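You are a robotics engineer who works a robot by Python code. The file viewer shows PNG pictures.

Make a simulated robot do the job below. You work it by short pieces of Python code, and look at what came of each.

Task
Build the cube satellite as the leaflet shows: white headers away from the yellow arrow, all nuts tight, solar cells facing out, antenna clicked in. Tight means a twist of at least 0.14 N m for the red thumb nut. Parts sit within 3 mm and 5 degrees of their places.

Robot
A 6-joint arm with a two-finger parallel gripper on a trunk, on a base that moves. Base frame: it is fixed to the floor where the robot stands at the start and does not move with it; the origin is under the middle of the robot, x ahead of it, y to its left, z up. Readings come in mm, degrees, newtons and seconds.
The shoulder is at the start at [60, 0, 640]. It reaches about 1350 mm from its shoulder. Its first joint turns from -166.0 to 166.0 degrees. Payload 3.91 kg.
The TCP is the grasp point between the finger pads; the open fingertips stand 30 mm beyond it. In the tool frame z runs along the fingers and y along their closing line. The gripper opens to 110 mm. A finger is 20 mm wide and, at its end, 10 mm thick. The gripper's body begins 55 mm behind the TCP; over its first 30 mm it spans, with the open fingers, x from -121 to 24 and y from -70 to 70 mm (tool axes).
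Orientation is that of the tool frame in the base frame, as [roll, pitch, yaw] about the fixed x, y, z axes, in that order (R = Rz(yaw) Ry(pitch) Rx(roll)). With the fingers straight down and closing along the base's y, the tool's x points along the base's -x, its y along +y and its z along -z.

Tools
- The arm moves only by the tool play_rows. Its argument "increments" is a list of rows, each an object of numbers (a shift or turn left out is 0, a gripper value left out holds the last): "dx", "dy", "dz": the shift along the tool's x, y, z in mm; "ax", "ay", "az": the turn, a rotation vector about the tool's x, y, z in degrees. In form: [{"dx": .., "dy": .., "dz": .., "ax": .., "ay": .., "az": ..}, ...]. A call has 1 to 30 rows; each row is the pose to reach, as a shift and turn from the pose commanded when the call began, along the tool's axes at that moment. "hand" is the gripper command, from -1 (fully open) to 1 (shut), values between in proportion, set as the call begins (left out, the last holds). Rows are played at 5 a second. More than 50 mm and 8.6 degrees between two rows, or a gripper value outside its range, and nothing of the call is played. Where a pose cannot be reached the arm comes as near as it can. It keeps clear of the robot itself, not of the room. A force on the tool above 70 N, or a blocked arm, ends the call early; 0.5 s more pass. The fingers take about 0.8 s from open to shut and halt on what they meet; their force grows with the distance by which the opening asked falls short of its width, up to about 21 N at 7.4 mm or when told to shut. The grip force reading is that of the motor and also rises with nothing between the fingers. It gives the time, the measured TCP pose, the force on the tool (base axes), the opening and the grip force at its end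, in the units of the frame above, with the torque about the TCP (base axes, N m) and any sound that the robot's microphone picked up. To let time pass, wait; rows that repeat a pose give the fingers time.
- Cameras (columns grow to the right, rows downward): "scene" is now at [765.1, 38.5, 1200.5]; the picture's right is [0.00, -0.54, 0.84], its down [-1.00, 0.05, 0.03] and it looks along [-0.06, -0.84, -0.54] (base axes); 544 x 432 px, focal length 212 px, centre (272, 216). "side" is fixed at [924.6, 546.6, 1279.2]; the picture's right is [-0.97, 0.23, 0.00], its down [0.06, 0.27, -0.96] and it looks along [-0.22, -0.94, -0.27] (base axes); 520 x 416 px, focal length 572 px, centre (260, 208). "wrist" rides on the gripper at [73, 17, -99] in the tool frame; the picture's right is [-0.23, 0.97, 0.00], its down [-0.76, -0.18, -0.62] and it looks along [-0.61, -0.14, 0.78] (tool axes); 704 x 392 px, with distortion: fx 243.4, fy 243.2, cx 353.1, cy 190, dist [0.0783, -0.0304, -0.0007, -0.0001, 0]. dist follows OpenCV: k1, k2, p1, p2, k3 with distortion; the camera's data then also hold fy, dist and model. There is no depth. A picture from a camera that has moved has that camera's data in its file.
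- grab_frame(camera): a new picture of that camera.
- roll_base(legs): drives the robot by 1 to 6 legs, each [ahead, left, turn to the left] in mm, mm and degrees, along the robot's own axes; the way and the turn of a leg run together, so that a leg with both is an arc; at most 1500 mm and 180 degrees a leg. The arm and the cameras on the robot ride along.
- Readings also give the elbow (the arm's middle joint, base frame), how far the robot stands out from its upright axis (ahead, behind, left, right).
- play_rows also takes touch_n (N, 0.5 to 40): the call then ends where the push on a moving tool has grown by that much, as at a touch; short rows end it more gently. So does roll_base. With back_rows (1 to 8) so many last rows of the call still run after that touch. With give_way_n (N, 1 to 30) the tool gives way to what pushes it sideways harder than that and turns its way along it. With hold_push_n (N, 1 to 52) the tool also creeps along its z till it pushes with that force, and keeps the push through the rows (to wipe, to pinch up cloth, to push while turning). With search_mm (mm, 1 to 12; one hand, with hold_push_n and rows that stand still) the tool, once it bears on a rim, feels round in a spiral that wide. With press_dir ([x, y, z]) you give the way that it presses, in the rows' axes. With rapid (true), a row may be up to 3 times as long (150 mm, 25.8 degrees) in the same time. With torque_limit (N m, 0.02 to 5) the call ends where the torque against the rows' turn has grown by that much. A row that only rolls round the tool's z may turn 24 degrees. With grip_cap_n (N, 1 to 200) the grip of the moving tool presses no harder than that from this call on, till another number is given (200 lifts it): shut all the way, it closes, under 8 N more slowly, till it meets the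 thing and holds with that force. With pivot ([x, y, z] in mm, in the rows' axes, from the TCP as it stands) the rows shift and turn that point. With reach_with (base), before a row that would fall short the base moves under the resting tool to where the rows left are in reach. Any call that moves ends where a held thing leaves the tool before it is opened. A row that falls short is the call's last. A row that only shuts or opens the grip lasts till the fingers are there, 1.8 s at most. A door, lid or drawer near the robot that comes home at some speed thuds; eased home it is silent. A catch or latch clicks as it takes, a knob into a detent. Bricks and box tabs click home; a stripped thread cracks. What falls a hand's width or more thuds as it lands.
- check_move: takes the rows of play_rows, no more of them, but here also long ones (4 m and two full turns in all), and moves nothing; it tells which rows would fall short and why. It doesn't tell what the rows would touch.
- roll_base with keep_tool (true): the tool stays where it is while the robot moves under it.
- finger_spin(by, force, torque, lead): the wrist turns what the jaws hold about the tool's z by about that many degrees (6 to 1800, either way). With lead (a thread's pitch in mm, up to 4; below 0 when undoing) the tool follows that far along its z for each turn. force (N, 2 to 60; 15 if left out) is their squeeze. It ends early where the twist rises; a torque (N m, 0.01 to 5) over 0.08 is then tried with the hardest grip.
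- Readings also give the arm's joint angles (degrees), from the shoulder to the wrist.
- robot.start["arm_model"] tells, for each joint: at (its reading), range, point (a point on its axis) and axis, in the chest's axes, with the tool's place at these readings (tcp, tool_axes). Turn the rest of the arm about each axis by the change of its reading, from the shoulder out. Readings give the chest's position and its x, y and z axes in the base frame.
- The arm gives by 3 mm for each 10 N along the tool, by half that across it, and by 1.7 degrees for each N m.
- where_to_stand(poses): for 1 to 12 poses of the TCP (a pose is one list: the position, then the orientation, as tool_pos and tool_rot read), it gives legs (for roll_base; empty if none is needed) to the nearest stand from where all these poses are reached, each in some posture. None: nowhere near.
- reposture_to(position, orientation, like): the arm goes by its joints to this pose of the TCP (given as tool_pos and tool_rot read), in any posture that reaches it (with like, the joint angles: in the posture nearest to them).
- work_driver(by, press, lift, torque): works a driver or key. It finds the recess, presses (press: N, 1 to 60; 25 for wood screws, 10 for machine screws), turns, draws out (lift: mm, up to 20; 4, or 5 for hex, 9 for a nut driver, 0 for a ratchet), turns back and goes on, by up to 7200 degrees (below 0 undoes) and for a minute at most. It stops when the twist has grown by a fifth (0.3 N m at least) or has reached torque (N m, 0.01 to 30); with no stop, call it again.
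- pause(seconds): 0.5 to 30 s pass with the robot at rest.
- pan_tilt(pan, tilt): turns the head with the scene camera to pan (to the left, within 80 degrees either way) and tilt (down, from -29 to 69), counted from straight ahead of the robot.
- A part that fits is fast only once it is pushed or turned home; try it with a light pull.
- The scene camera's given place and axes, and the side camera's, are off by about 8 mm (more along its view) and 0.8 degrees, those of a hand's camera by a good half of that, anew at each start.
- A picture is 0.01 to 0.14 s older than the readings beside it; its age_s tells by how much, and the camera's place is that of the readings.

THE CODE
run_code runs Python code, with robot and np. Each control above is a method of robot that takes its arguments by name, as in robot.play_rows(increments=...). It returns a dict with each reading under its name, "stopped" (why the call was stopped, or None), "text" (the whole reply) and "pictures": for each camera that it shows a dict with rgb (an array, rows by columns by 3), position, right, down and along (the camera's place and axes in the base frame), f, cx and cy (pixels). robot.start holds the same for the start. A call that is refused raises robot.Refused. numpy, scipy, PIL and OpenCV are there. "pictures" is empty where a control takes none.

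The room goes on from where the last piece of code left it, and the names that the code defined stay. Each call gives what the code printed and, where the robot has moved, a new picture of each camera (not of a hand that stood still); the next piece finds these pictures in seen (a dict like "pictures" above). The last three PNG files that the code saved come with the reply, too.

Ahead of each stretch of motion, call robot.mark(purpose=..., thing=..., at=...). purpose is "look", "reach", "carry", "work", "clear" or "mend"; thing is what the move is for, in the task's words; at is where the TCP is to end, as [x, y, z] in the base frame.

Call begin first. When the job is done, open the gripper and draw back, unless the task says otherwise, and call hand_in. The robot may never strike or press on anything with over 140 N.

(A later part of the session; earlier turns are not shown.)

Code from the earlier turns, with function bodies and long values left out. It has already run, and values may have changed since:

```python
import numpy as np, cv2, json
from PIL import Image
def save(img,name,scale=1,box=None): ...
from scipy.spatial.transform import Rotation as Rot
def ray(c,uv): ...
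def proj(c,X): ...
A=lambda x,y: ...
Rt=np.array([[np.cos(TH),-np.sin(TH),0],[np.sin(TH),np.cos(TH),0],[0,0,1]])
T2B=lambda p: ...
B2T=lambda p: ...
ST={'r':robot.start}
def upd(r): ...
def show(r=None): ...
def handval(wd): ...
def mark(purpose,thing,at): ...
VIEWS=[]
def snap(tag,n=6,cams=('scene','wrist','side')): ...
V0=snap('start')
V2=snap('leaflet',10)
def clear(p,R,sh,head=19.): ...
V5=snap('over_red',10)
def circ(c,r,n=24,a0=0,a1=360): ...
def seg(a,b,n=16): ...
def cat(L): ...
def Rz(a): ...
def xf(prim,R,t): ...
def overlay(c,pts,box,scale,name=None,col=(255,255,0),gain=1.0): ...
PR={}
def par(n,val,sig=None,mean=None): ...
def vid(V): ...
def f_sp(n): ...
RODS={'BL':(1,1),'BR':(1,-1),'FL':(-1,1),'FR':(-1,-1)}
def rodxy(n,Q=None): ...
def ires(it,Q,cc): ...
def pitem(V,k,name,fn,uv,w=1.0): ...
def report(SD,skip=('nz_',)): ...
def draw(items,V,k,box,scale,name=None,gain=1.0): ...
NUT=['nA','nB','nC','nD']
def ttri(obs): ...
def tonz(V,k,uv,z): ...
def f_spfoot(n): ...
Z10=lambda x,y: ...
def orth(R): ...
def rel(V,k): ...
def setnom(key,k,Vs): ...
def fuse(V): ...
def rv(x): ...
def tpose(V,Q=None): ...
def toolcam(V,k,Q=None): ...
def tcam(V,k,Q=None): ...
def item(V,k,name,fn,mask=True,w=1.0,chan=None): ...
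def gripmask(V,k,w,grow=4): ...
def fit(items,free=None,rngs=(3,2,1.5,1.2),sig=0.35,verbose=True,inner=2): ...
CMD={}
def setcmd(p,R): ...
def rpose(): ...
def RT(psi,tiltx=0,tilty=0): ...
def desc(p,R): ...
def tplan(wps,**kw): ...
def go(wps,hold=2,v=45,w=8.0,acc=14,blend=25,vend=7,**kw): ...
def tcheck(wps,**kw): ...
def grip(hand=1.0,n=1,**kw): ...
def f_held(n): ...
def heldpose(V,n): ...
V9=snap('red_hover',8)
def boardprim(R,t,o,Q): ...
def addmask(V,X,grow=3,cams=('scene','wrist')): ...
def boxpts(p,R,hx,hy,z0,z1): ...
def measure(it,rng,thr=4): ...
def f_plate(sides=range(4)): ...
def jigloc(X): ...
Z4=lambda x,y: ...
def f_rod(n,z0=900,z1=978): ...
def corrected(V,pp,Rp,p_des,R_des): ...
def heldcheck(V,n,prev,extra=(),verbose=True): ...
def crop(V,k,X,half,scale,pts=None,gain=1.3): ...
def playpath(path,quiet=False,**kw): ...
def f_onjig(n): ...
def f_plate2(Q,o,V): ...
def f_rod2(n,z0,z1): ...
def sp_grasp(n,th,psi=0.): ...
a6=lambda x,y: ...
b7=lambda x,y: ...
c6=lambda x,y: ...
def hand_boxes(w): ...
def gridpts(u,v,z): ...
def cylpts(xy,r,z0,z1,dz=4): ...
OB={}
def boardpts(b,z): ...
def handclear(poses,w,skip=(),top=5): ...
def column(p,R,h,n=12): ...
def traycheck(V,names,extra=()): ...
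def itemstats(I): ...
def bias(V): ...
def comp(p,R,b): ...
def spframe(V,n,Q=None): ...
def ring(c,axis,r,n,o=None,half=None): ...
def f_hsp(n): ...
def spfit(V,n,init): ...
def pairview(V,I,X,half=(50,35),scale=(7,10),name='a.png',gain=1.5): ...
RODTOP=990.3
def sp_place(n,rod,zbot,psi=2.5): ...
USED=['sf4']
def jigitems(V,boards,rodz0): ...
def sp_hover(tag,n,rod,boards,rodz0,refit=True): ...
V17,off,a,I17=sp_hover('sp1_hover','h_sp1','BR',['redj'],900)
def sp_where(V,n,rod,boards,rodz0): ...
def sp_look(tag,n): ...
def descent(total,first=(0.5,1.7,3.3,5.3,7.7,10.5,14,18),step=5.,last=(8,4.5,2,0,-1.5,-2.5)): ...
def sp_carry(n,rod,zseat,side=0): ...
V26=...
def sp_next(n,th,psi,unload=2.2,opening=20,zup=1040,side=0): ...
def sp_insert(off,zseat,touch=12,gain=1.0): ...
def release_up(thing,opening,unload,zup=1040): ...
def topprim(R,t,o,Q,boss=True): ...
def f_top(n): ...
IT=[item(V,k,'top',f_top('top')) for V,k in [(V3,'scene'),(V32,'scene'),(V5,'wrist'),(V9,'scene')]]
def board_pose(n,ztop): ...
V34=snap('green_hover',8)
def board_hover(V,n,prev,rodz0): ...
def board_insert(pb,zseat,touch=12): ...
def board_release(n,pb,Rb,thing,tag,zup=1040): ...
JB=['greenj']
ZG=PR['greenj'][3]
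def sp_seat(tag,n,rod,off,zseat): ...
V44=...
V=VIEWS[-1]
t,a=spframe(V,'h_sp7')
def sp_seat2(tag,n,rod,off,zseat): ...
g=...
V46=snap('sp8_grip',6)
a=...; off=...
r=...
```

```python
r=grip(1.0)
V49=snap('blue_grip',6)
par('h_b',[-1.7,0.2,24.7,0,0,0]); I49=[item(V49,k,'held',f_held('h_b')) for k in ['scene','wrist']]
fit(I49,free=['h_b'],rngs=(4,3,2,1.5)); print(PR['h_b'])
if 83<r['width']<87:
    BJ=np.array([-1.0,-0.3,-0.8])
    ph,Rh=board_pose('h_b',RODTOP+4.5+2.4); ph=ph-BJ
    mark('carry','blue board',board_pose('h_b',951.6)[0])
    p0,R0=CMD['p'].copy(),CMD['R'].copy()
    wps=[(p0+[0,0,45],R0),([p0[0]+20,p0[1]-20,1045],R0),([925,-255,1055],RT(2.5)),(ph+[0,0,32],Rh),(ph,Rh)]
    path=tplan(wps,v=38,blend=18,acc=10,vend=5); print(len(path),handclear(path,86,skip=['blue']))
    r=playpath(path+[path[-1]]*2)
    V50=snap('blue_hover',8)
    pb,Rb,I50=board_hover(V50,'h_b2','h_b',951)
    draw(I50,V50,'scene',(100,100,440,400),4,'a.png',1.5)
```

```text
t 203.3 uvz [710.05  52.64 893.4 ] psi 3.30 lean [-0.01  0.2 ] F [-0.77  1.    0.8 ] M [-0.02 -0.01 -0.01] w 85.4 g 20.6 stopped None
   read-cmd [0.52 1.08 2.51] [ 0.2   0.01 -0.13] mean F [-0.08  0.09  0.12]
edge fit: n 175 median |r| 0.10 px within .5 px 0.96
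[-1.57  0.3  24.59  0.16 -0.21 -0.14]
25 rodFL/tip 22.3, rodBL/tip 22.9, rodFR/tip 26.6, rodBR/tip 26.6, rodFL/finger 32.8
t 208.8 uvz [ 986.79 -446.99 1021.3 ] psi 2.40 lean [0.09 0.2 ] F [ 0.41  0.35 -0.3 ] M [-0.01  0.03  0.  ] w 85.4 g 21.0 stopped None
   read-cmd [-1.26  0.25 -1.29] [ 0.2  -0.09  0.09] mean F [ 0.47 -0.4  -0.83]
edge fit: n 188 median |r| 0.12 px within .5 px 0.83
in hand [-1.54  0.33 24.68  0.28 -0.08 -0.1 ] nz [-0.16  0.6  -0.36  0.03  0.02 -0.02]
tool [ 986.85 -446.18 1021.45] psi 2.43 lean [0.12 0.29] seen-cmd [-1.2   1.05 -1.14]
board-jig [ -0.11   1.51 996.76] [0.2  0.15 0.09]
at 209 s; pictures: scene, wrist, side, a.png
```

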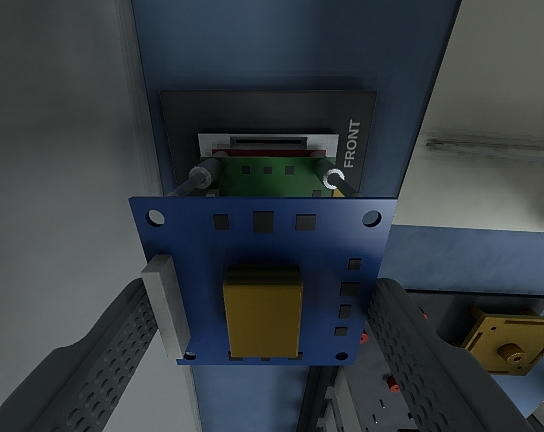

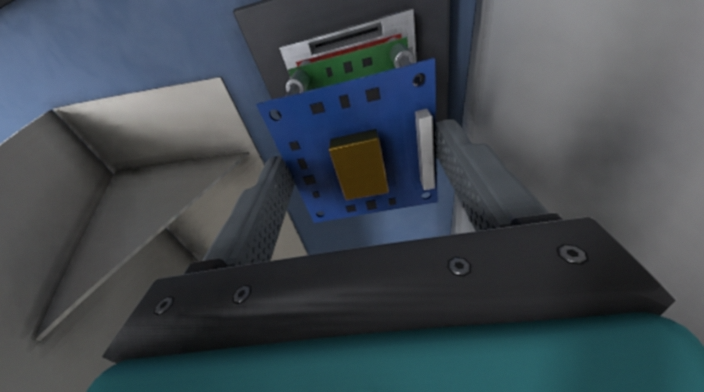

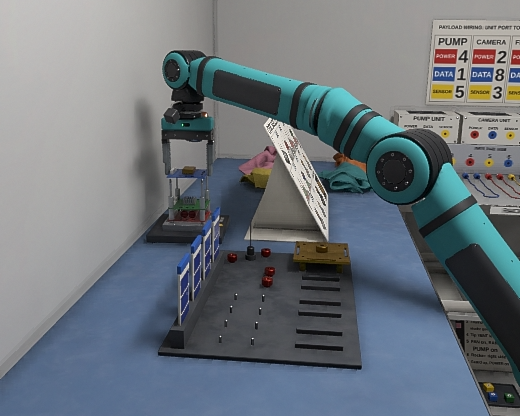

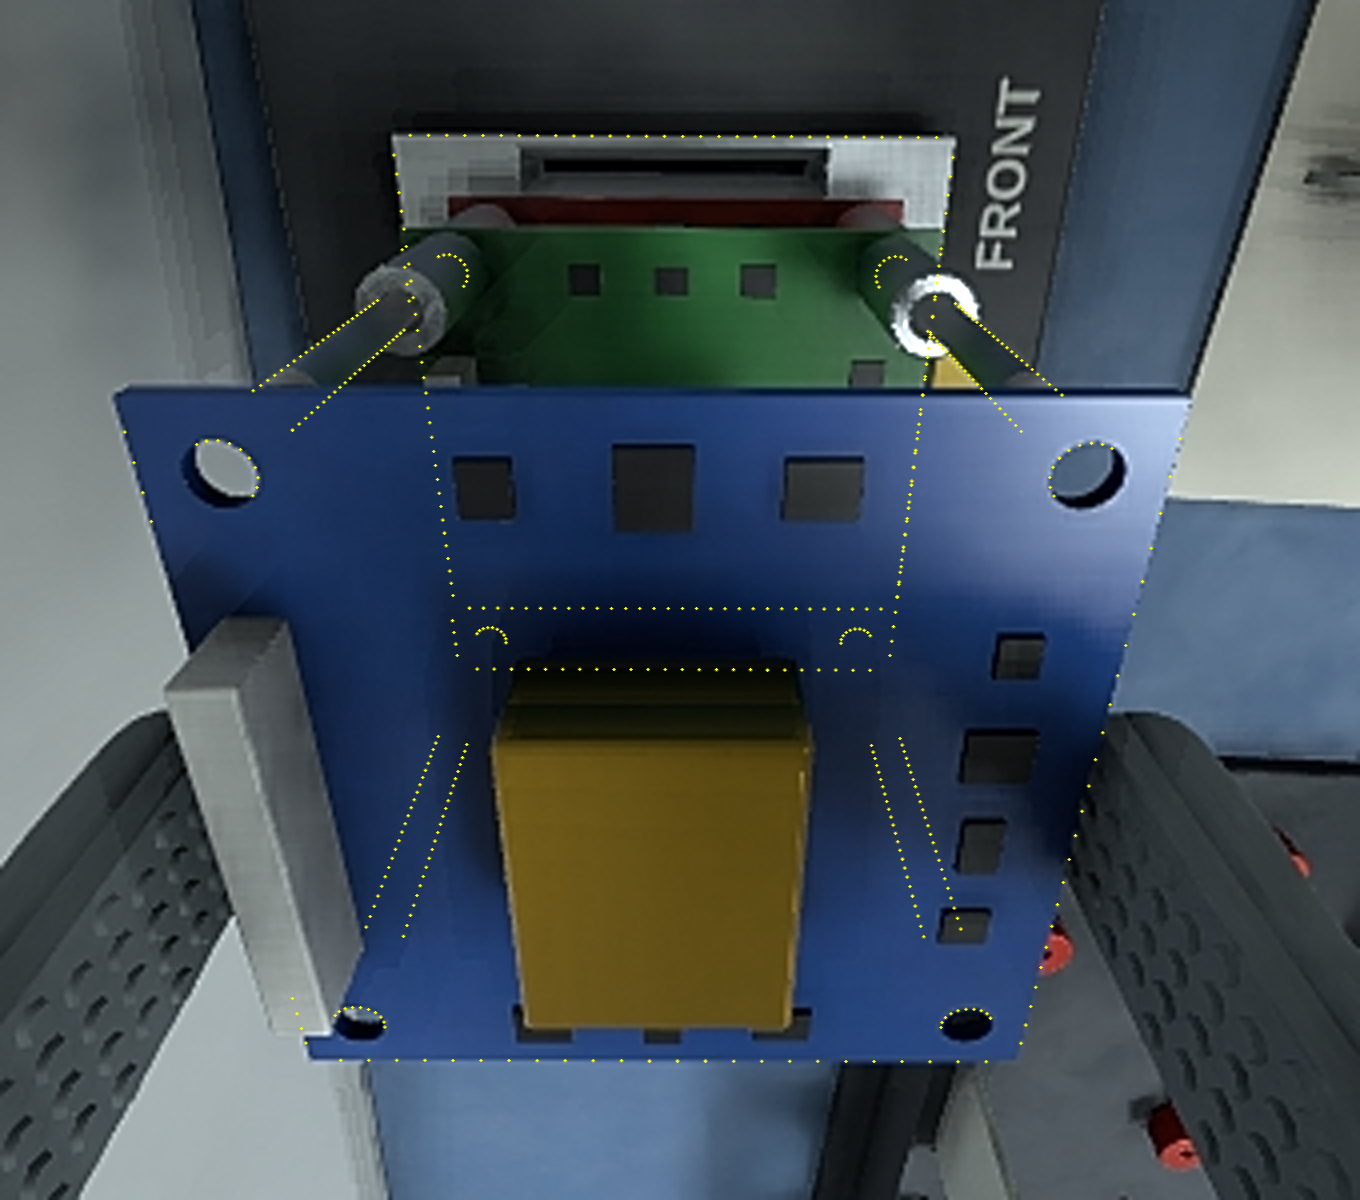

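```python
r=board_insert(pb-[0,0.2,0],951.7)
V51=snap('blue_down',6)
pb,Rb,I51=board_hover(V51,'h_b3','h_b2',955)
```

```text
t 211.5 uvz [ 989.17 -448.7  1007.9 ] psi 2.20 lean [0.09 0.3 ] F [-2.67  4.37 -0.2 ] M [ 0.   -0.07 -0.08] w 85.4 g 20.5 stopped stopped in row 11: the force on the tool changed by as much as was asked; the commanded pose now lies on the row's line, as far along as the tool got
   read-cmd [ 1.01 -0.16  0.01] [ 0.3  -0.09 -0.11] mean F None
went down 13.4 of 45.1
edge fit: n 129 median |r| 0.13 px within .5 px 0.74
in hand [-1.48  0.29 24.62  0.41 -0.17 -0.11] nz [-0.24  0.15  0.25  0.01 -0.    0.03]
tool [ 987.85 -448.52 1007.79] psi 2.30 lean [0.12 0.32] seen-cmd [-0.32  0.03 -0.1 ]
board-jig [  0.83  -0.76 983.17] [ 0.15  0.28 -0.04]
at 212 s; pictures: scene, wrist, side
```

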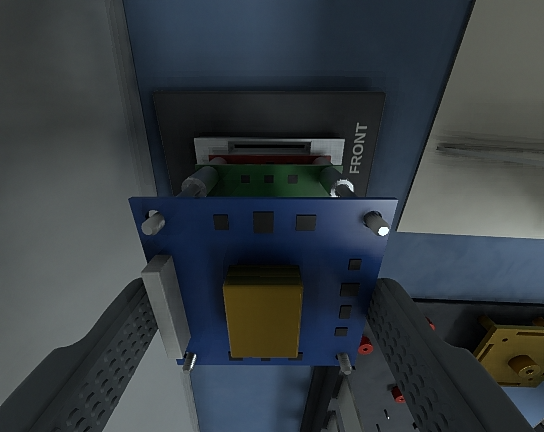

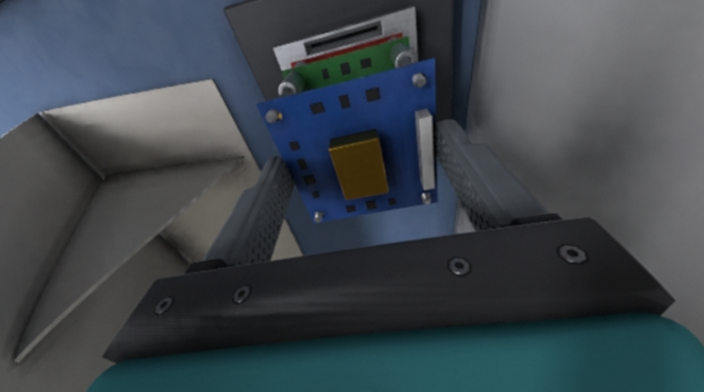

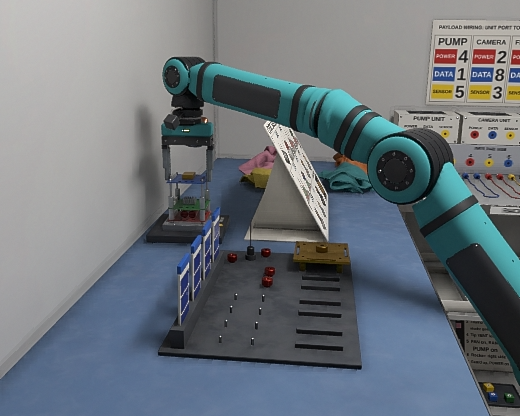

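```python
p1=CMD['p']+[-1.1,1.25,0]; R1=CMD['R'].copy(); total=pb[2]-951.7; z0=rpose()[0][2]
r=playpath([(p1-[0,0,d],R1) for d in descent(total,first=(-0.3,0.3,1.5,3.5,6.5,10),last=(8,4.5,2,0,-1.2,-2))],touch_n=12); print('went down %.1f of %.1f'%(z0-rpose()[0][2],total))
V52=snap('blue_down2',6)
pb,Rb,I52=board_hover(V52,'h_b4','h_b3',955)
```

```text
t 214.8 uvz [ 988.01 -449.    977.6 ] psi 2.50 lean [0.19 0.31] F [ 0.96 -0.94  3.6 ] M [ 0.01 -0.02 -0.03] w 85.4 g 20.7 stopped None
   read-cmd [ 0.95 -1.71  3.18] [ 0.31 -0.19  0.19] mean F None
went down 30.3 of 31.5
edge fit: n 88 median |r| 0.12 px within .5 px 0.98
in hand [-1.5   0.29 24.56  0.33 -0.21 -0.12] nz [-0.47  0.38 -0.67  0.    0.01  0.01]
tool [ 986.41 -447.93  976.23] psi 2.51 lean [0.18 0.27] seen-cmd [-0.65 -0.64  1.81]
board-jig [ -0.56  -0.21 951.67] [0.06 0.14 0.18]
at 215 s; pictures: scene, wrist, side
```

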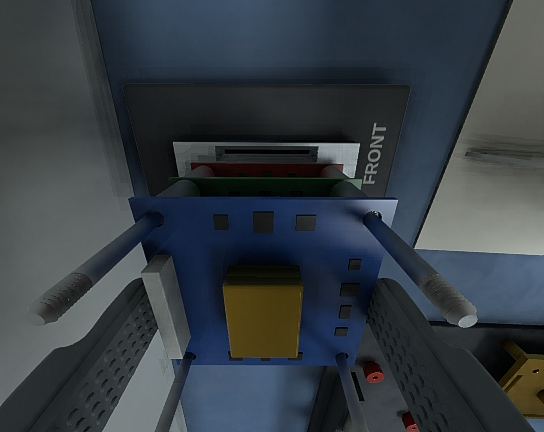

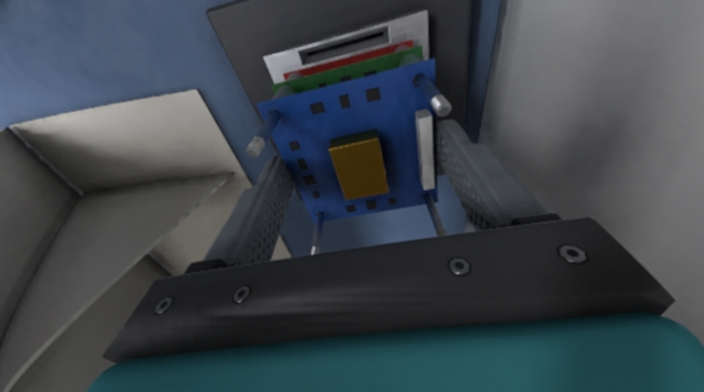

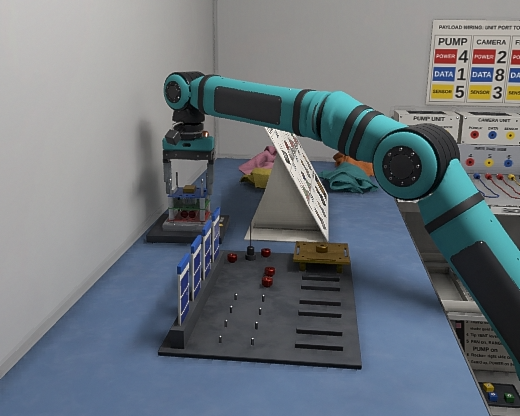

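```python
save(np.clip(V5['scene']['f32']*2,0,255).astype(np.uint8),'a.png',6,(110,330,330,432))
save(np.clip(V0['wrist']['f32']*1.5,0,255).astype(np.uint8),'b.png',3.5,(300,0,704,260))
im=np.hstack([cv2.resize(np.clip((V0['side']['f32'][0:200,180:260]-90)*3,0,255).astype(np.uint8),None,fx=6,fy=6,interpolation=cv2.INTER_CUBIC),cv2.resize(np.clip((V2['scene']['f32'][0:200,170:320]-40)*3,0,255).astype(np.uint8),None,fx=6,fy=6,interpolation=cv2.INTER_CUBIC)])
Image.fromarray(im).save('c.png')
```

```text
at 215 s; pictures: a.png, b.png, c.png
```

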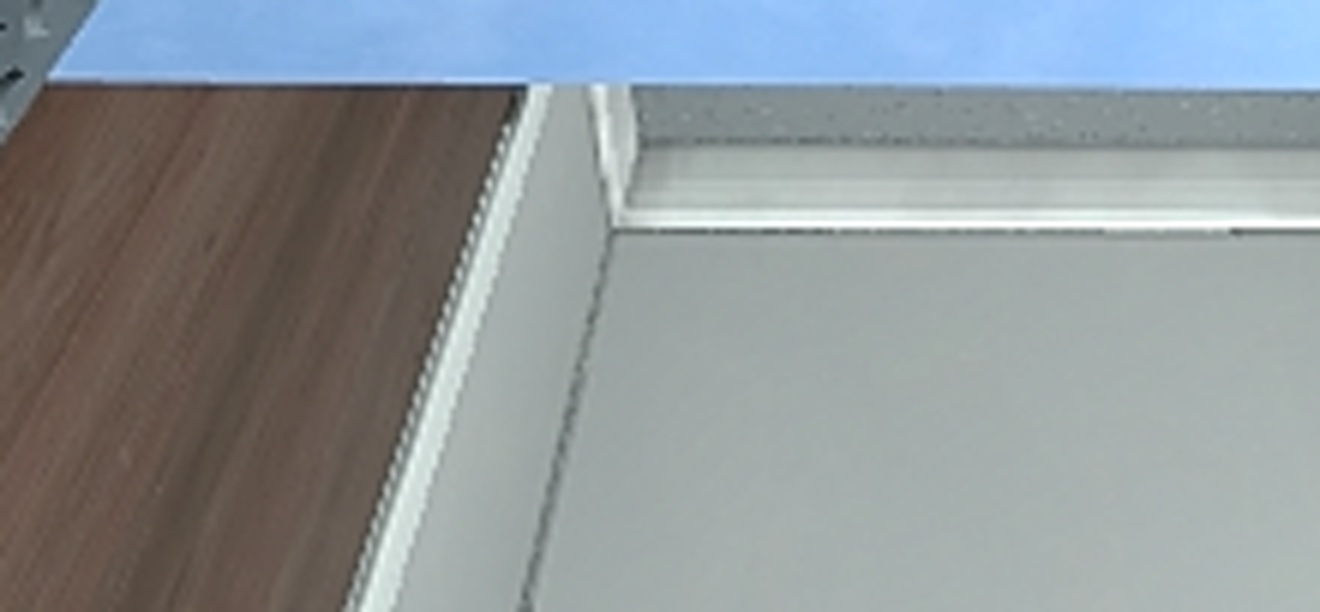

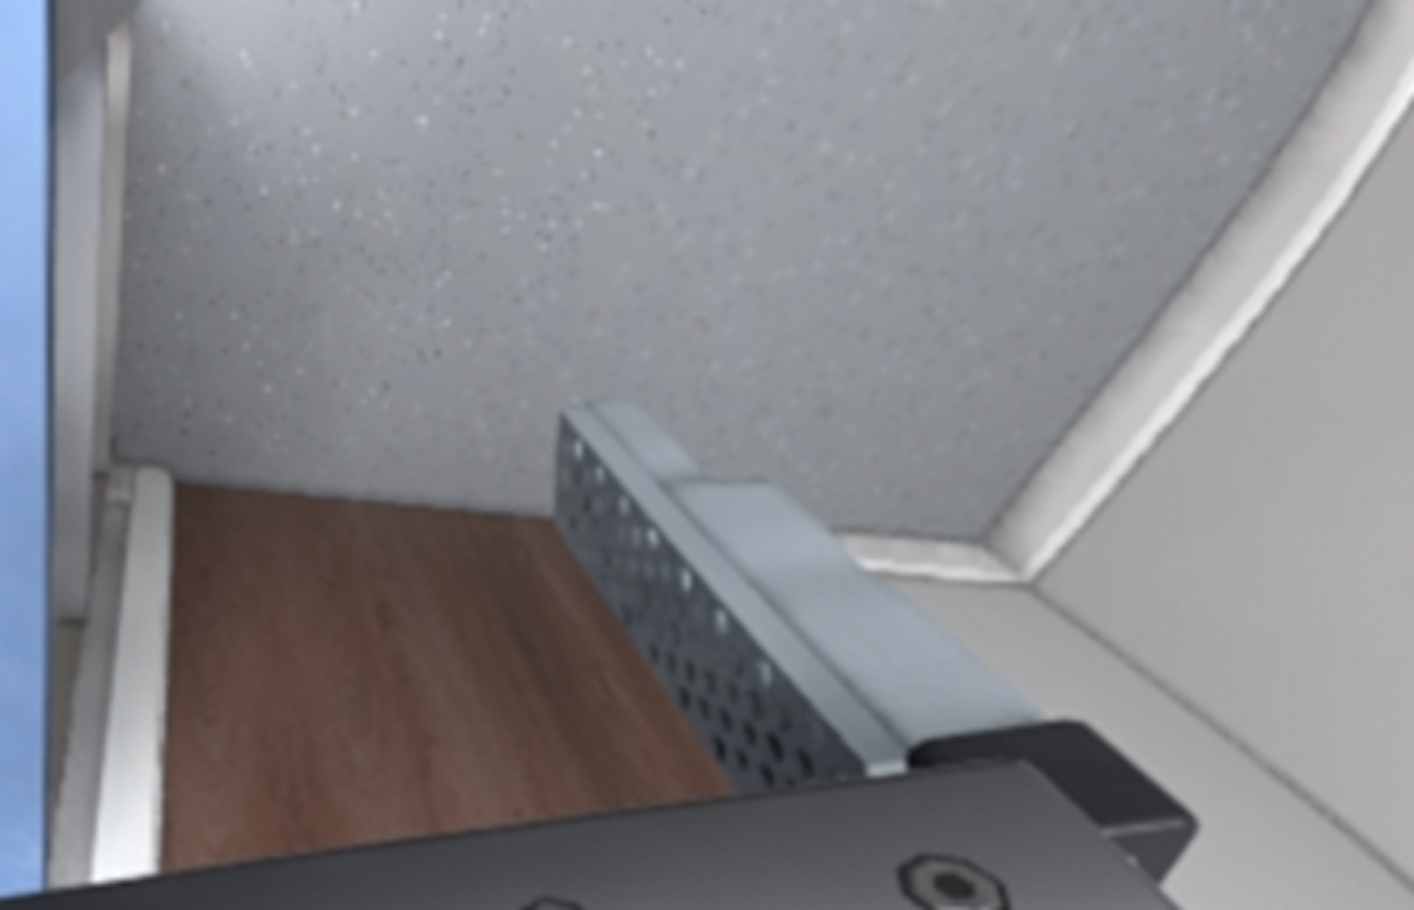

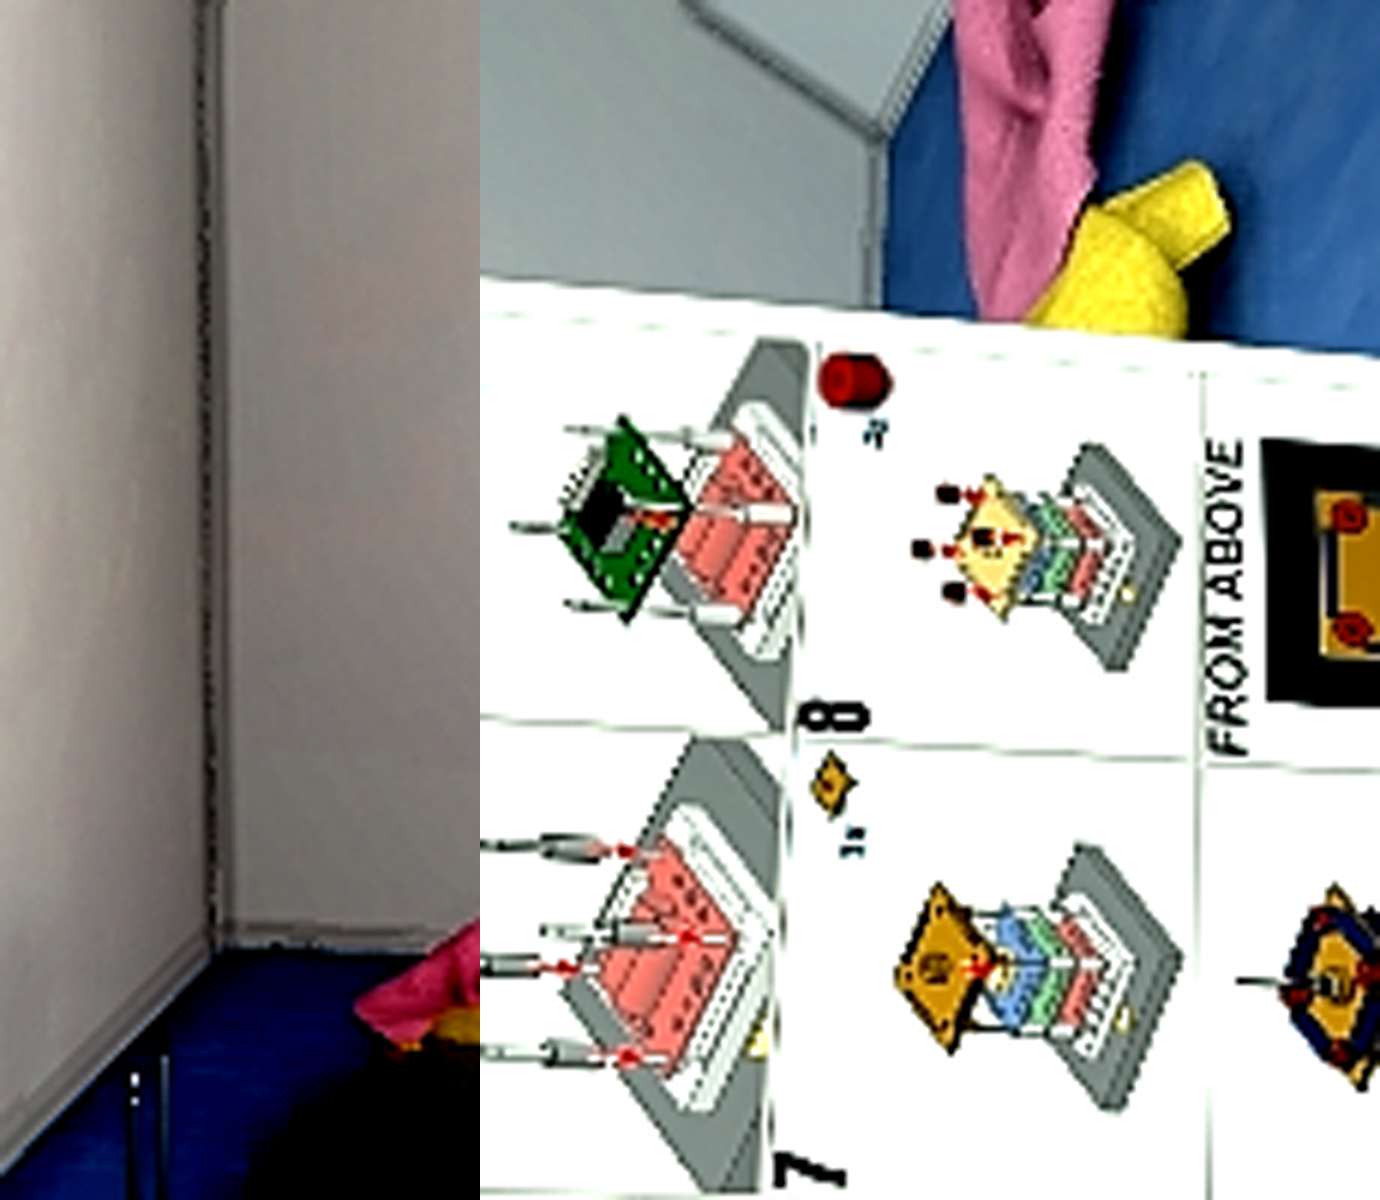

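```python
def vline(obs):
    A_=[];b_=[]
    for V,k,uvs in obs:
        c=tcam(V,k)
        for uv in uvs:
            d=ray(c,uv); n=np.array([-d[1],d[0]]); n/=np.linalg.norm(n); A_.append(n); b_.append(n@c['position'][:2])
    x=np.linalg.lstsq(np.array(A_),np.array(b_),rcond=None)[0]; return x,np.array(A_)@x-b_
s6=lambda x,y:(110+(x+.5)/6-.5,330+(y+.5)/6-.5); w35=lambda x,y:(300+(x+.5)/3.5-.5,(y+.5)/3.5-.5)
print('left corner',vline([(V5,'scene',[s6(611,235),s6(525,605)]),(V0,'wrist',[w35(1032,585),w35(1410,890)])]))
print('skirting top corner',ttri([(V5,'scene',s6(612,230)),(V0,'wrist',w35(1030,583))]),'foot',ttri([(V5,'scene',s6(640,146)),(V0,'wrist',w35(983,541))]))
print('floor points',[tonz(V0,'wrist',w35(*q),0) for q in [(983,541),(850,533),(300,492),(500,514),(120,467)]],tonz(V5,'scene',s6(640,146),0))
sd=lambda x,y:(180+(x+.5)/6-.5,(y+.5)/6-.5); s2=lambda x,y:(170+(x-480+.5)/6-.5,(y+.5)/6-.5)
print('right corner',vline([(V0,'side',[sd(202,20),sd(213,920)]),(V2,'scene',[s2(690,10),s2(868,132)]),(V0,'scene',[A(594,20),A(567,470)])]))
print('bench back edge',[tonz(V9,'scene',q,853)[0] for q in [(136.5,10),(163,190)]],[tonz(V17,'scene',q,853)[0] for q in [(214,20),(205,340)]])
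```

```text
left corner (array([1134.62, 1669.44]), array([ 1.18, -1.07, -3.63,  3.53]))
skirting top corner (array([1129.38, 1659.42,   93.31]), [array([ 0.6, -0.5]), array([-0.,  1.])]) foot (array([1118.16, 1656.04,  -12.11]), [array([ 0.5, -0.4]), array([-0. ,  0.8])])
floor points [array([1107.29, 1639.57,    0.  ]), array([1112.61, 1430.55,    0.  ]), array([1122.54,  557.62,    0.  ]), array([1129.87,  879.92,    0.  ]), array([1109.59,  273.58,    0.  ])] [1118.05 1641.61    0.  ]
right corner (array([ 1089.85, -1387.49]), array([-5.15, -4.12, -0.61, -0.48,  5.07,  5.21]))
bench back edge [np.float64(1093.0480885341613), np.float64(1097.9242112726506)] [np.float64(1093.7688017535309), np.float64(1096.89482820226)]
at 215 s; pictures: none, as the robot has not moved
```

```python
OB['wall']=gridpts([1105],np.linspace(-700,0,141),np.linspace(860,1300,45))
board_release('bluej',pb,Rb,'blue board','blue_rel',1035)
OB.pop('blue'); TRAYB=[]; JB=['bluej']; ZB=PR['bluej'][3]
t_=PR['top']; pg=np.array([t_[0],t_[1],t_[3]+31.2]); Rg=RT(t_[2])
mark('reach','top plate',pg)
BT=np.array([-0.3,-0.3,3.2])
wps=[([915,-265,1050],RT(1.5)),([pg[0]+25,pg[1]+25,1030],Rg),(pg-BT+[0,0,55],Rg),(pg-BT,Rg)]
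path=tplan(wps,v=40,blend=25,vend=4); print(len(path),handclear(path,36,skip=['top'],top=6))
r=playpath(path+[path[-1]]*2,hand=handval(36))
V53=snap('top_pre',6)
I53=[item(V53,k,'top',f_top('top')) for k in ['scene','wrist']]
I53=traycheck(V53,NUT,I53); p,R=tpose(V53); print('plate in tool',R.T@(np.array([t_[0],t_[1],t_[3]])-p))
draw(I53,V53,'scene',(0,0,544,432),2.5,'a.png',1.2); draw(I53,V53,'wrist',(200,0,560,260),3.5,'b.png',1.2)
```

```text
edge fit: n 631 median |r| 0.15 px within .5 px 0.85
bluej [ -0.52  -0.29   0.17 951.59   0.06   0.14]
t 216.9 uvz [ 986.79 -447.62 1034.1 ] psi 2.50 lean [0.09 0.3 ] F [-0.51 -0.07 -0.2 ] M [-0.01  0.01  0.01] w 96.3 g 0.0 stopped None
   read-cmd [-0.27 -0.33 -0.9 ] [ 0.3  -0.09  0.19] mean F None
20 rodFL/tip 17.2, rodBL/tip 23.0, rodFR/tip 36.8, rodBR/tip 37.9, rodFL/finger 39.2, p4/tip 40.1
t 221.3 uvz [ 678.1  -264.02  917.  ] psi -0.70 lean [0.1 0.4] F [ 0.07 -0.82 -0.2 ] M [0.01 0.01 0.  ] w 36.2 g 0.1 stopped None
   read-cmd [-0.8  -0.65  1.05] [ 0.4  -0.1  -0.15] mean F [-0.48  0.19 -0.14]
edge fit: n 458 median |r| 0.23 px within .5 px 0.71
tool [ 678.26 -263.3   917.01] psi -0.67 lean [0.06 0.36] seen-cmd [-0.65  0.07  1.06] nz [ 0.41  0.35  0.38 -0.01  0.09  0.06]
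plate in tool [-0.55  0.32 29.06]
at 221 s; pictures: scene, wrist, side, a.png, b.png
```

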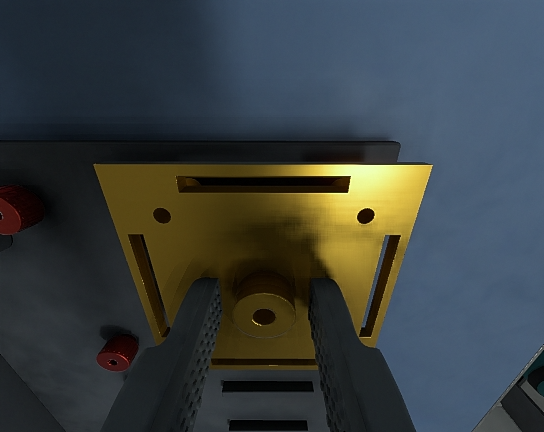

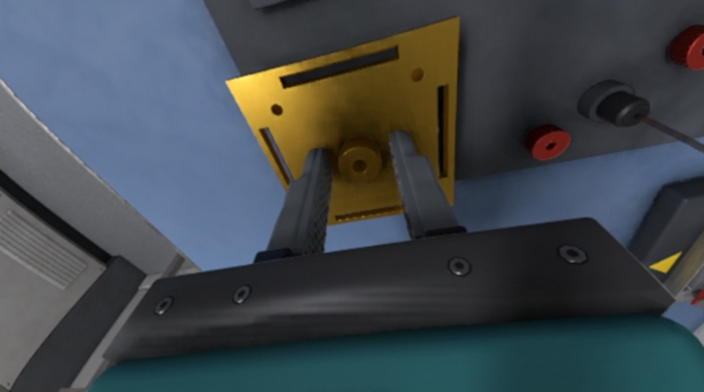

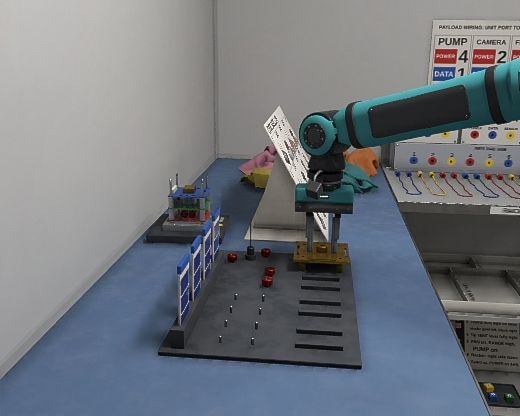

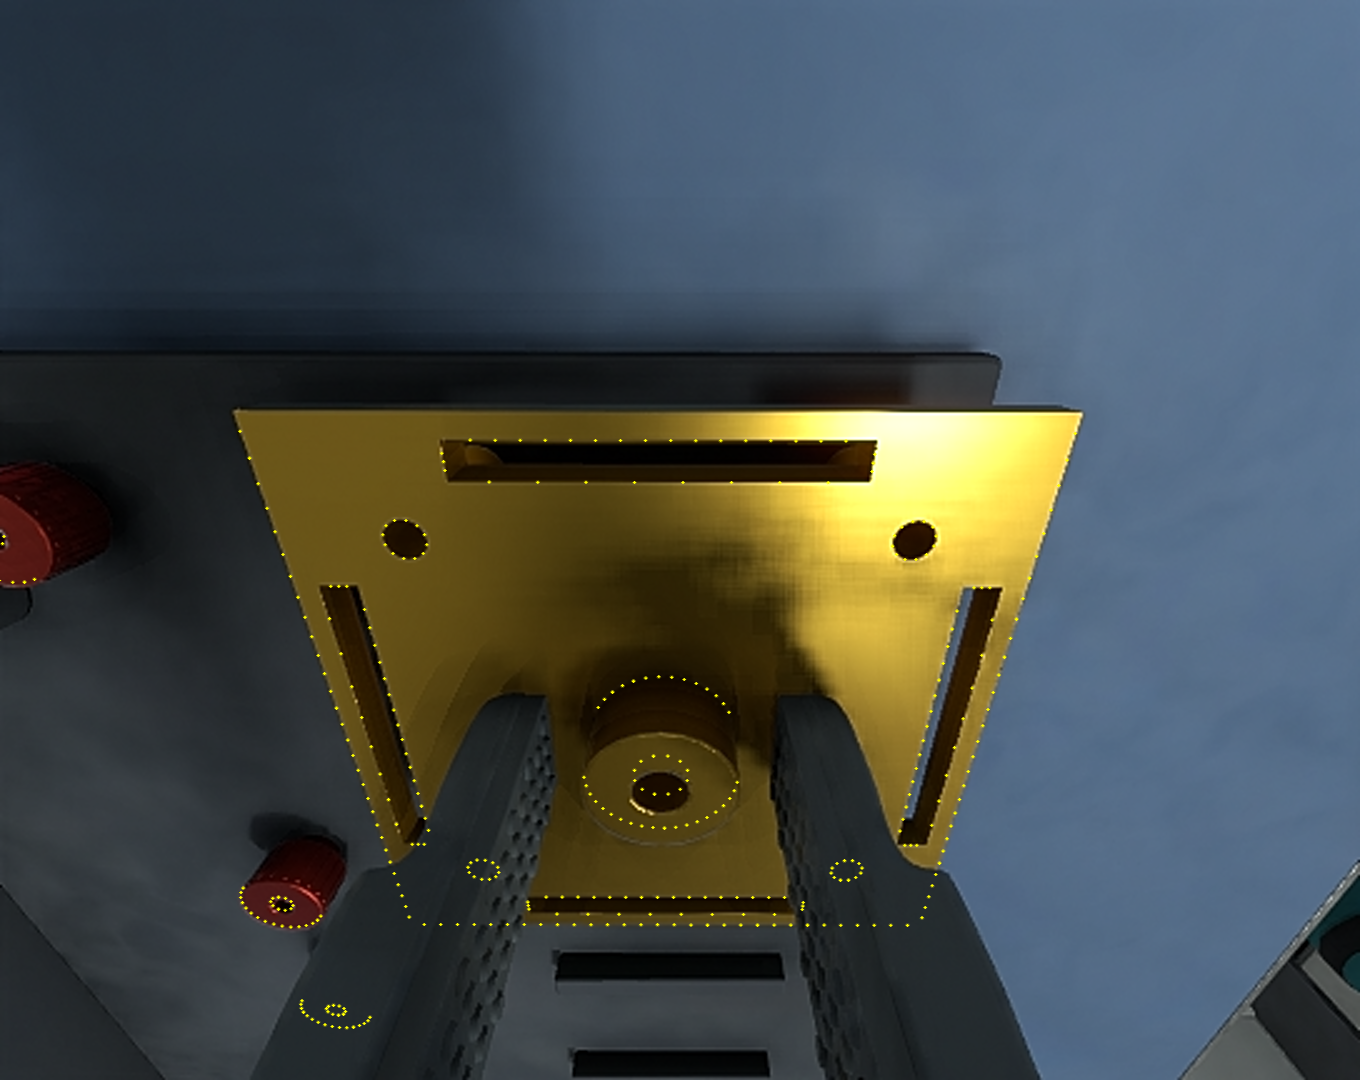

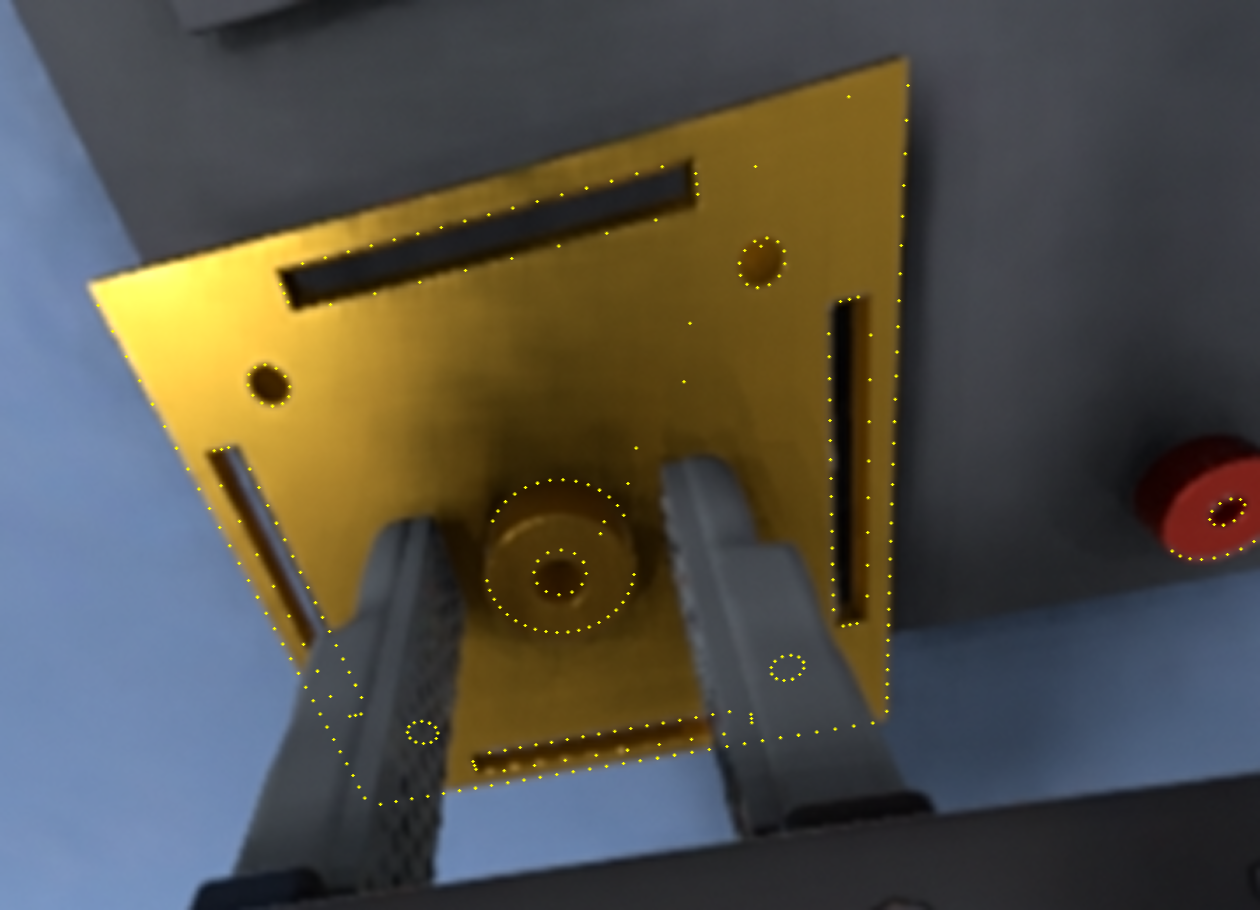

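```python
r=grip(1.0)
V54=snap('top_grip',6)
PR['td'][6]=12; PR['td'][7]=4.0
def f_htop(n):
    def f(Q,o,V):
        p,R=tpose(V,Q); h=Q[n]; Rb=rv(h[3:])@np.array([[0,1,0],[1,0,0],[0,0,-1.]])
        return topprim(R@Rb,p+R@h[:3],o,Q)
    return f
par('h_t',[-0.55,0.3,29.06,0,0,0]); I54=[item(V54,k,'held',f_htop('h_t')) for k in ['scene','wrist']]
report(fit(I54+I53[-2:]+IT,free=['h_t','td'],rngs=(3,2,1.5)))
if 21<r['width']<25:
    mark('carry','top plate',board_pose('h_t',981)[0])
    p0,R0=CMD['p'].copy(),CMD['R'].copy(); ph,Rh=board_pose('h_t',RODTOP+4.5+29.4)
    wps=[(p0+[0,0,50],R0),([p0[0]+30,p0[1]+25,1060],R0),([ph[0],ph[1]+230,1090],Rh)]
    path=tplan(wps,v=36,blend=22,acc=10,vend=7); print(len(path),handclear(path,24,skip=['top']))
    print(clear(wps[-1][0],Rt@Rh,B2T(ST['r']['chest position'])),'| after',clear(ph+[0,0,36],Rt@Rh,B2T(ST['r']['chest position'])+[0,-230,0]))
    r=playpath(path+[path[-1]]*1)
    V55=snap('top_side',8)
    save(V55['side']['rgb'],'a.png',6,(100,120,280,260))
```

```text
t 222.1 uvz [ 677.59 -264.08  917.2 ] psi -0.70 lean [0.1 0.4] F [-1.33 -0.14  1.3 ] M [-0.02 -0.05 -0.01] w 23.5 g 20.4 stopped None
   read-cmd [-1.31 -0.72  1.25] [ 0.4  -0.1  -0.15] mean F [ 0.1  -0.17  0.28]
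edge fit: n 1655 median |r| 0.20 px within .5 px 0.85
  td [53.83, 3.01, 44.52, 50.16, 28.36, 11.87, 11.99, 4.22] +- [0.01, 0.01, 0.01, 0.02, 0.02, 0.03, 0.03, 0.03]
  h_t [-0.46, 0.29, 29.25, 0.21, -0.39, -0.1] +- [0.02, 0.02, 0.02, 0.04, 0.03, 0.02]
17 leaflet/head 52.9, wall/body 59.1, wall/wrist 60.7, leaflet/lens 66.6, p4/tip 66.9
leaf  288 table  169 j4   54 j7   69 err 0.0 | after leaf  147 table  169 j4   54 j7   69 err 0.0
t 226.0 uvz [ 987.39 -219.29 1091.  ] psi 2.10 lean [0.1 0.1] F [-0.61  0.85 -1.  ] M [-0.01  0.03 -0.04] w 23.5 g 20.9 stopped None
   read-cmd [ 0.29 -0.64  1.  ] [ 0.1  -0.1  -0.25] mean F None
at 226 s; pictures: scene, wrist, side, a.png
```

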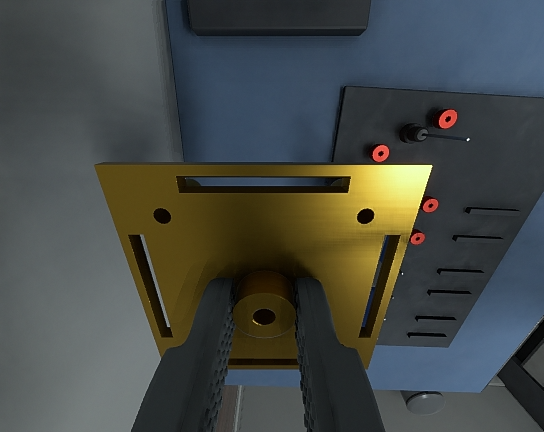

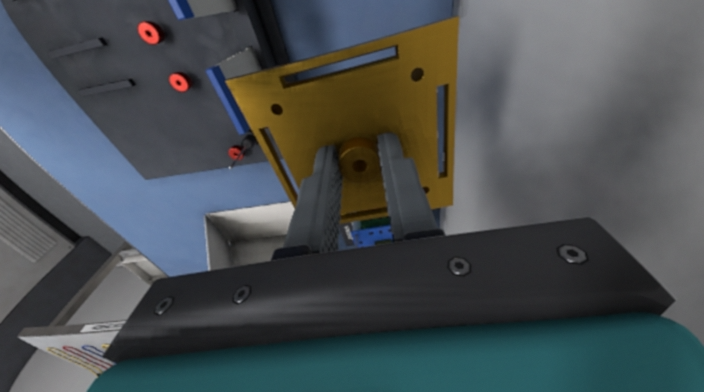

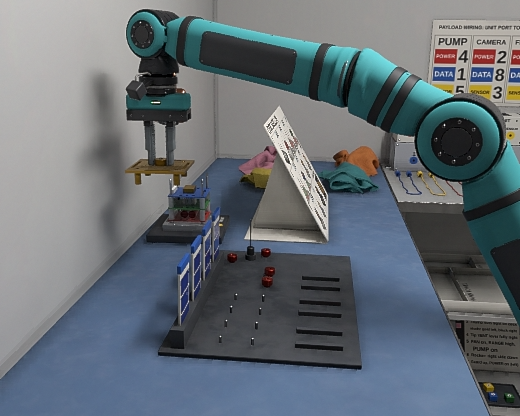

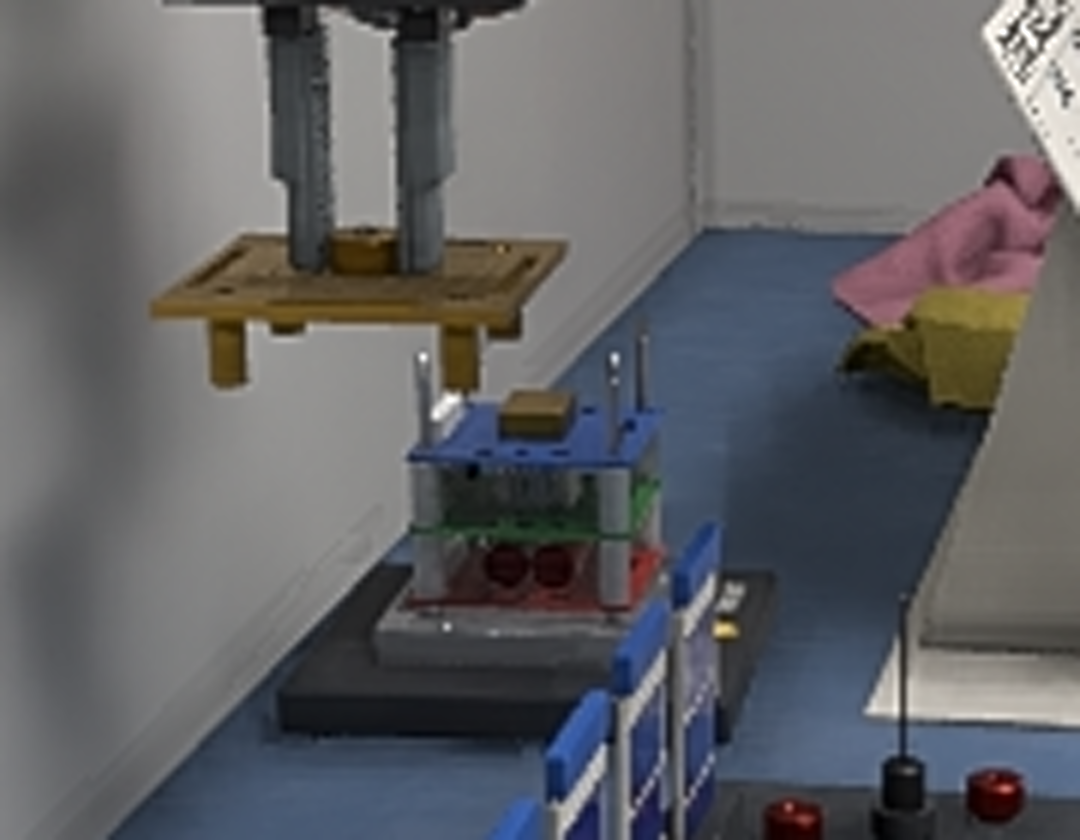

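```python
def drive(du,dv):
    r0=ST['r']; x0,y0,h0=r0['robot x, y, heading']; d=Rz(-h0)@T2B([du,dv,0])
    r=upd(robot.roll_base(legs=[[float(d[0]),float(d[1]),0]])); x1,y1,h1=r['robot x, y, heading']; D=Rz(h1-h0)
    setcmd(B2T([x1,y1,0])+D@(CMD['p']-B2T([x0,y0,0])),D@CMD['R']); show(r); print('base',B2T([x1,y1,0]),h1,'read-cmd',rpose()[0]-CMD['p']); return r
r=drive(0,-230)
V56=snap('top_high',8)
def toppts(p,R): return boxpts(p,R,54,54,-6,0)
def top_hover(V,n,prev):
    par(n,PR[prev]); I=[item(V,k,'held',f_htop(n)) for k in ['scene','wrist']]
    fit(I,free=[n],rngs=(3,2,1.5),verbose=False)
    pb,Rb=heldpose(V,n); addmask(V,toppts(pb,Rb))
    for s in RODS.values(): addmask(V,boxpts(pb+Rb@[36*s[0],36*s[1],0],Rb,6,6,-30,0))
    J=[item(V,k,'plate',f_plate2) for k in ['scene','wrist']]+[item(V,k,'rod'+m,f_rod2(m,955,987)) for m in RODS for k in ['scene','wrist']]+[item(V,k,b,f_onjig(b)) for k in ['scene','wrist'] for b in JB]+[item(V,k,'jigbase',f_jb) for k in ['scene','wrist']]+[item(V,k,'groove',f_groove,w=.7) for k in ['scene','wrist']]
    fit(J,free=['nz_'+vid(V)],rngs=(5,3,2,1.5))
    pb,Rb=heldpose(V,n); j=PR['jig']
    print('in hand',PR[n],'nz',PR['nz_'+vid(V)]); print('tool',desc(*tpose(V)),'seen-cmd',tpose(V)[0]-CMD['p']); print('plate-jig',pb-[j[0],j[1],0],Rot.from_matrix(Rz(-j[2])@Rb).as_euler('xyz',degrees=True),'feet',pb+Rb@[0,0,-29.4]-[j[0],j[1],0])
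    return pb,Rb,I+J
def f_groove(Q,o,V):
    hp,zp,g0,g1,gl=Q['pl']; j=Q['jig']; s=1 if o[1]>j[1] else -1
    return xf(cat([seg([-26,s*51.2,0],[26,s*51.2,0],14),seg([gl,s*45,0],[gl,s*50,0],4),seg([-gl,s*45,0],[-gl,s*50,0],4)]),Rz(j[2]),np.array([j[0],j[1],zp]))
# the jig's dark base, top edges, from earlier views
def f_jb(Q,o,V):
    a,b,c,d,z=Q['jb']; j=Q['jig']
    return xf(cat([seg([a,c+6,0],[a,d-6,0],30),seg([b,c+6,0],[b,d-6,0],30),seg([a+6,c,0],[b-6,c,0],30),seg([a+6,d,0],[b-6,d,0],30)]),Rz(j[2]),np.array([j[0],j[1],z]))
print([jigloc(tonz(V26,'scene',q,872)) for q in [(224,146),(380,147),(382,302),(218,302)]])
par('jb',[-86,83,-86,86,872])
report(fit([item(V,k,'jb',f_jb) for V in (V9,V26,V34,V44,V17,V50) for k in ['scene','wrist']],free=['jb'],rngs=(4,3,2,1.5)))
pb,Rb,I56=top_hover(V56,'h_t2','h_t')
draw(I56,V56,'scene',(60,40,480,400),3.2,'a.png',1.4); draw(I56,V56,'wrist',(180,0,540,260),3.8,'b.png',1.2)
c=tcam(V55,'side'); pp,Rp=heldpose(V55,'h_t'); overlay(c,proj(c,np.vstack([circ([36*s[0],36*s[1],z],6,10)[0] for s in RODS.values() for z in (-29.4,)]+[boxpts(np.zeros(3),np.eye(3),54,54,0,0)])@Rp.T+pp),(115,145,205,195),14,'c.png')
```

```text
t 227.7 uvz [ 988.29 -445.83 1092.4 ] psi 2.20 lean [0.1 0. ] F [ 0.29 -0.53 -1.3 ] M [ 0.   -0.01 -0.03] w 23.5 g 21.0 stopped None
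base [ 138.13 -204.89    0.  ] -0.1 read-cmd [7.21 0.21 2.4 ]
[array([ 85.5 , -83.98, 872.  ]), array([-85.96, -83.67, 872.  ]), array([-84.86,  83.92, 872.  ]), array([ 89.57,  84.34, 872.  ])]
edge fit: n 732 median |r| 0.29 px within .5 px 0.74
  jb [-84.67, 84.74, -84.82, 85.02, 870.5] +- [0.06, 0.05, 0.04, 0.08, 0.09]
edge fit: n 211 median |r| 0.31 px within .5 px 0.64
in hand [-0.33  0.24 32.11  0.17 -0.52 -0.33] nz [-0.24  0.34 -0.31  0.01  0.02 -0.07]
tool [ 987.56 -444.98 1091.88] psi 2.11 lean [ 0.09 -0.03] seen-cmd [6.48 1.06 1.88]
plate-jig [   0.45    3.78 1059.77] [-0.56  0.08 -0.01] feet [   0.42    3.49 1030.37]
at 228 s; pictures: scene, wrist, side, a.png, b.png, c.png
```

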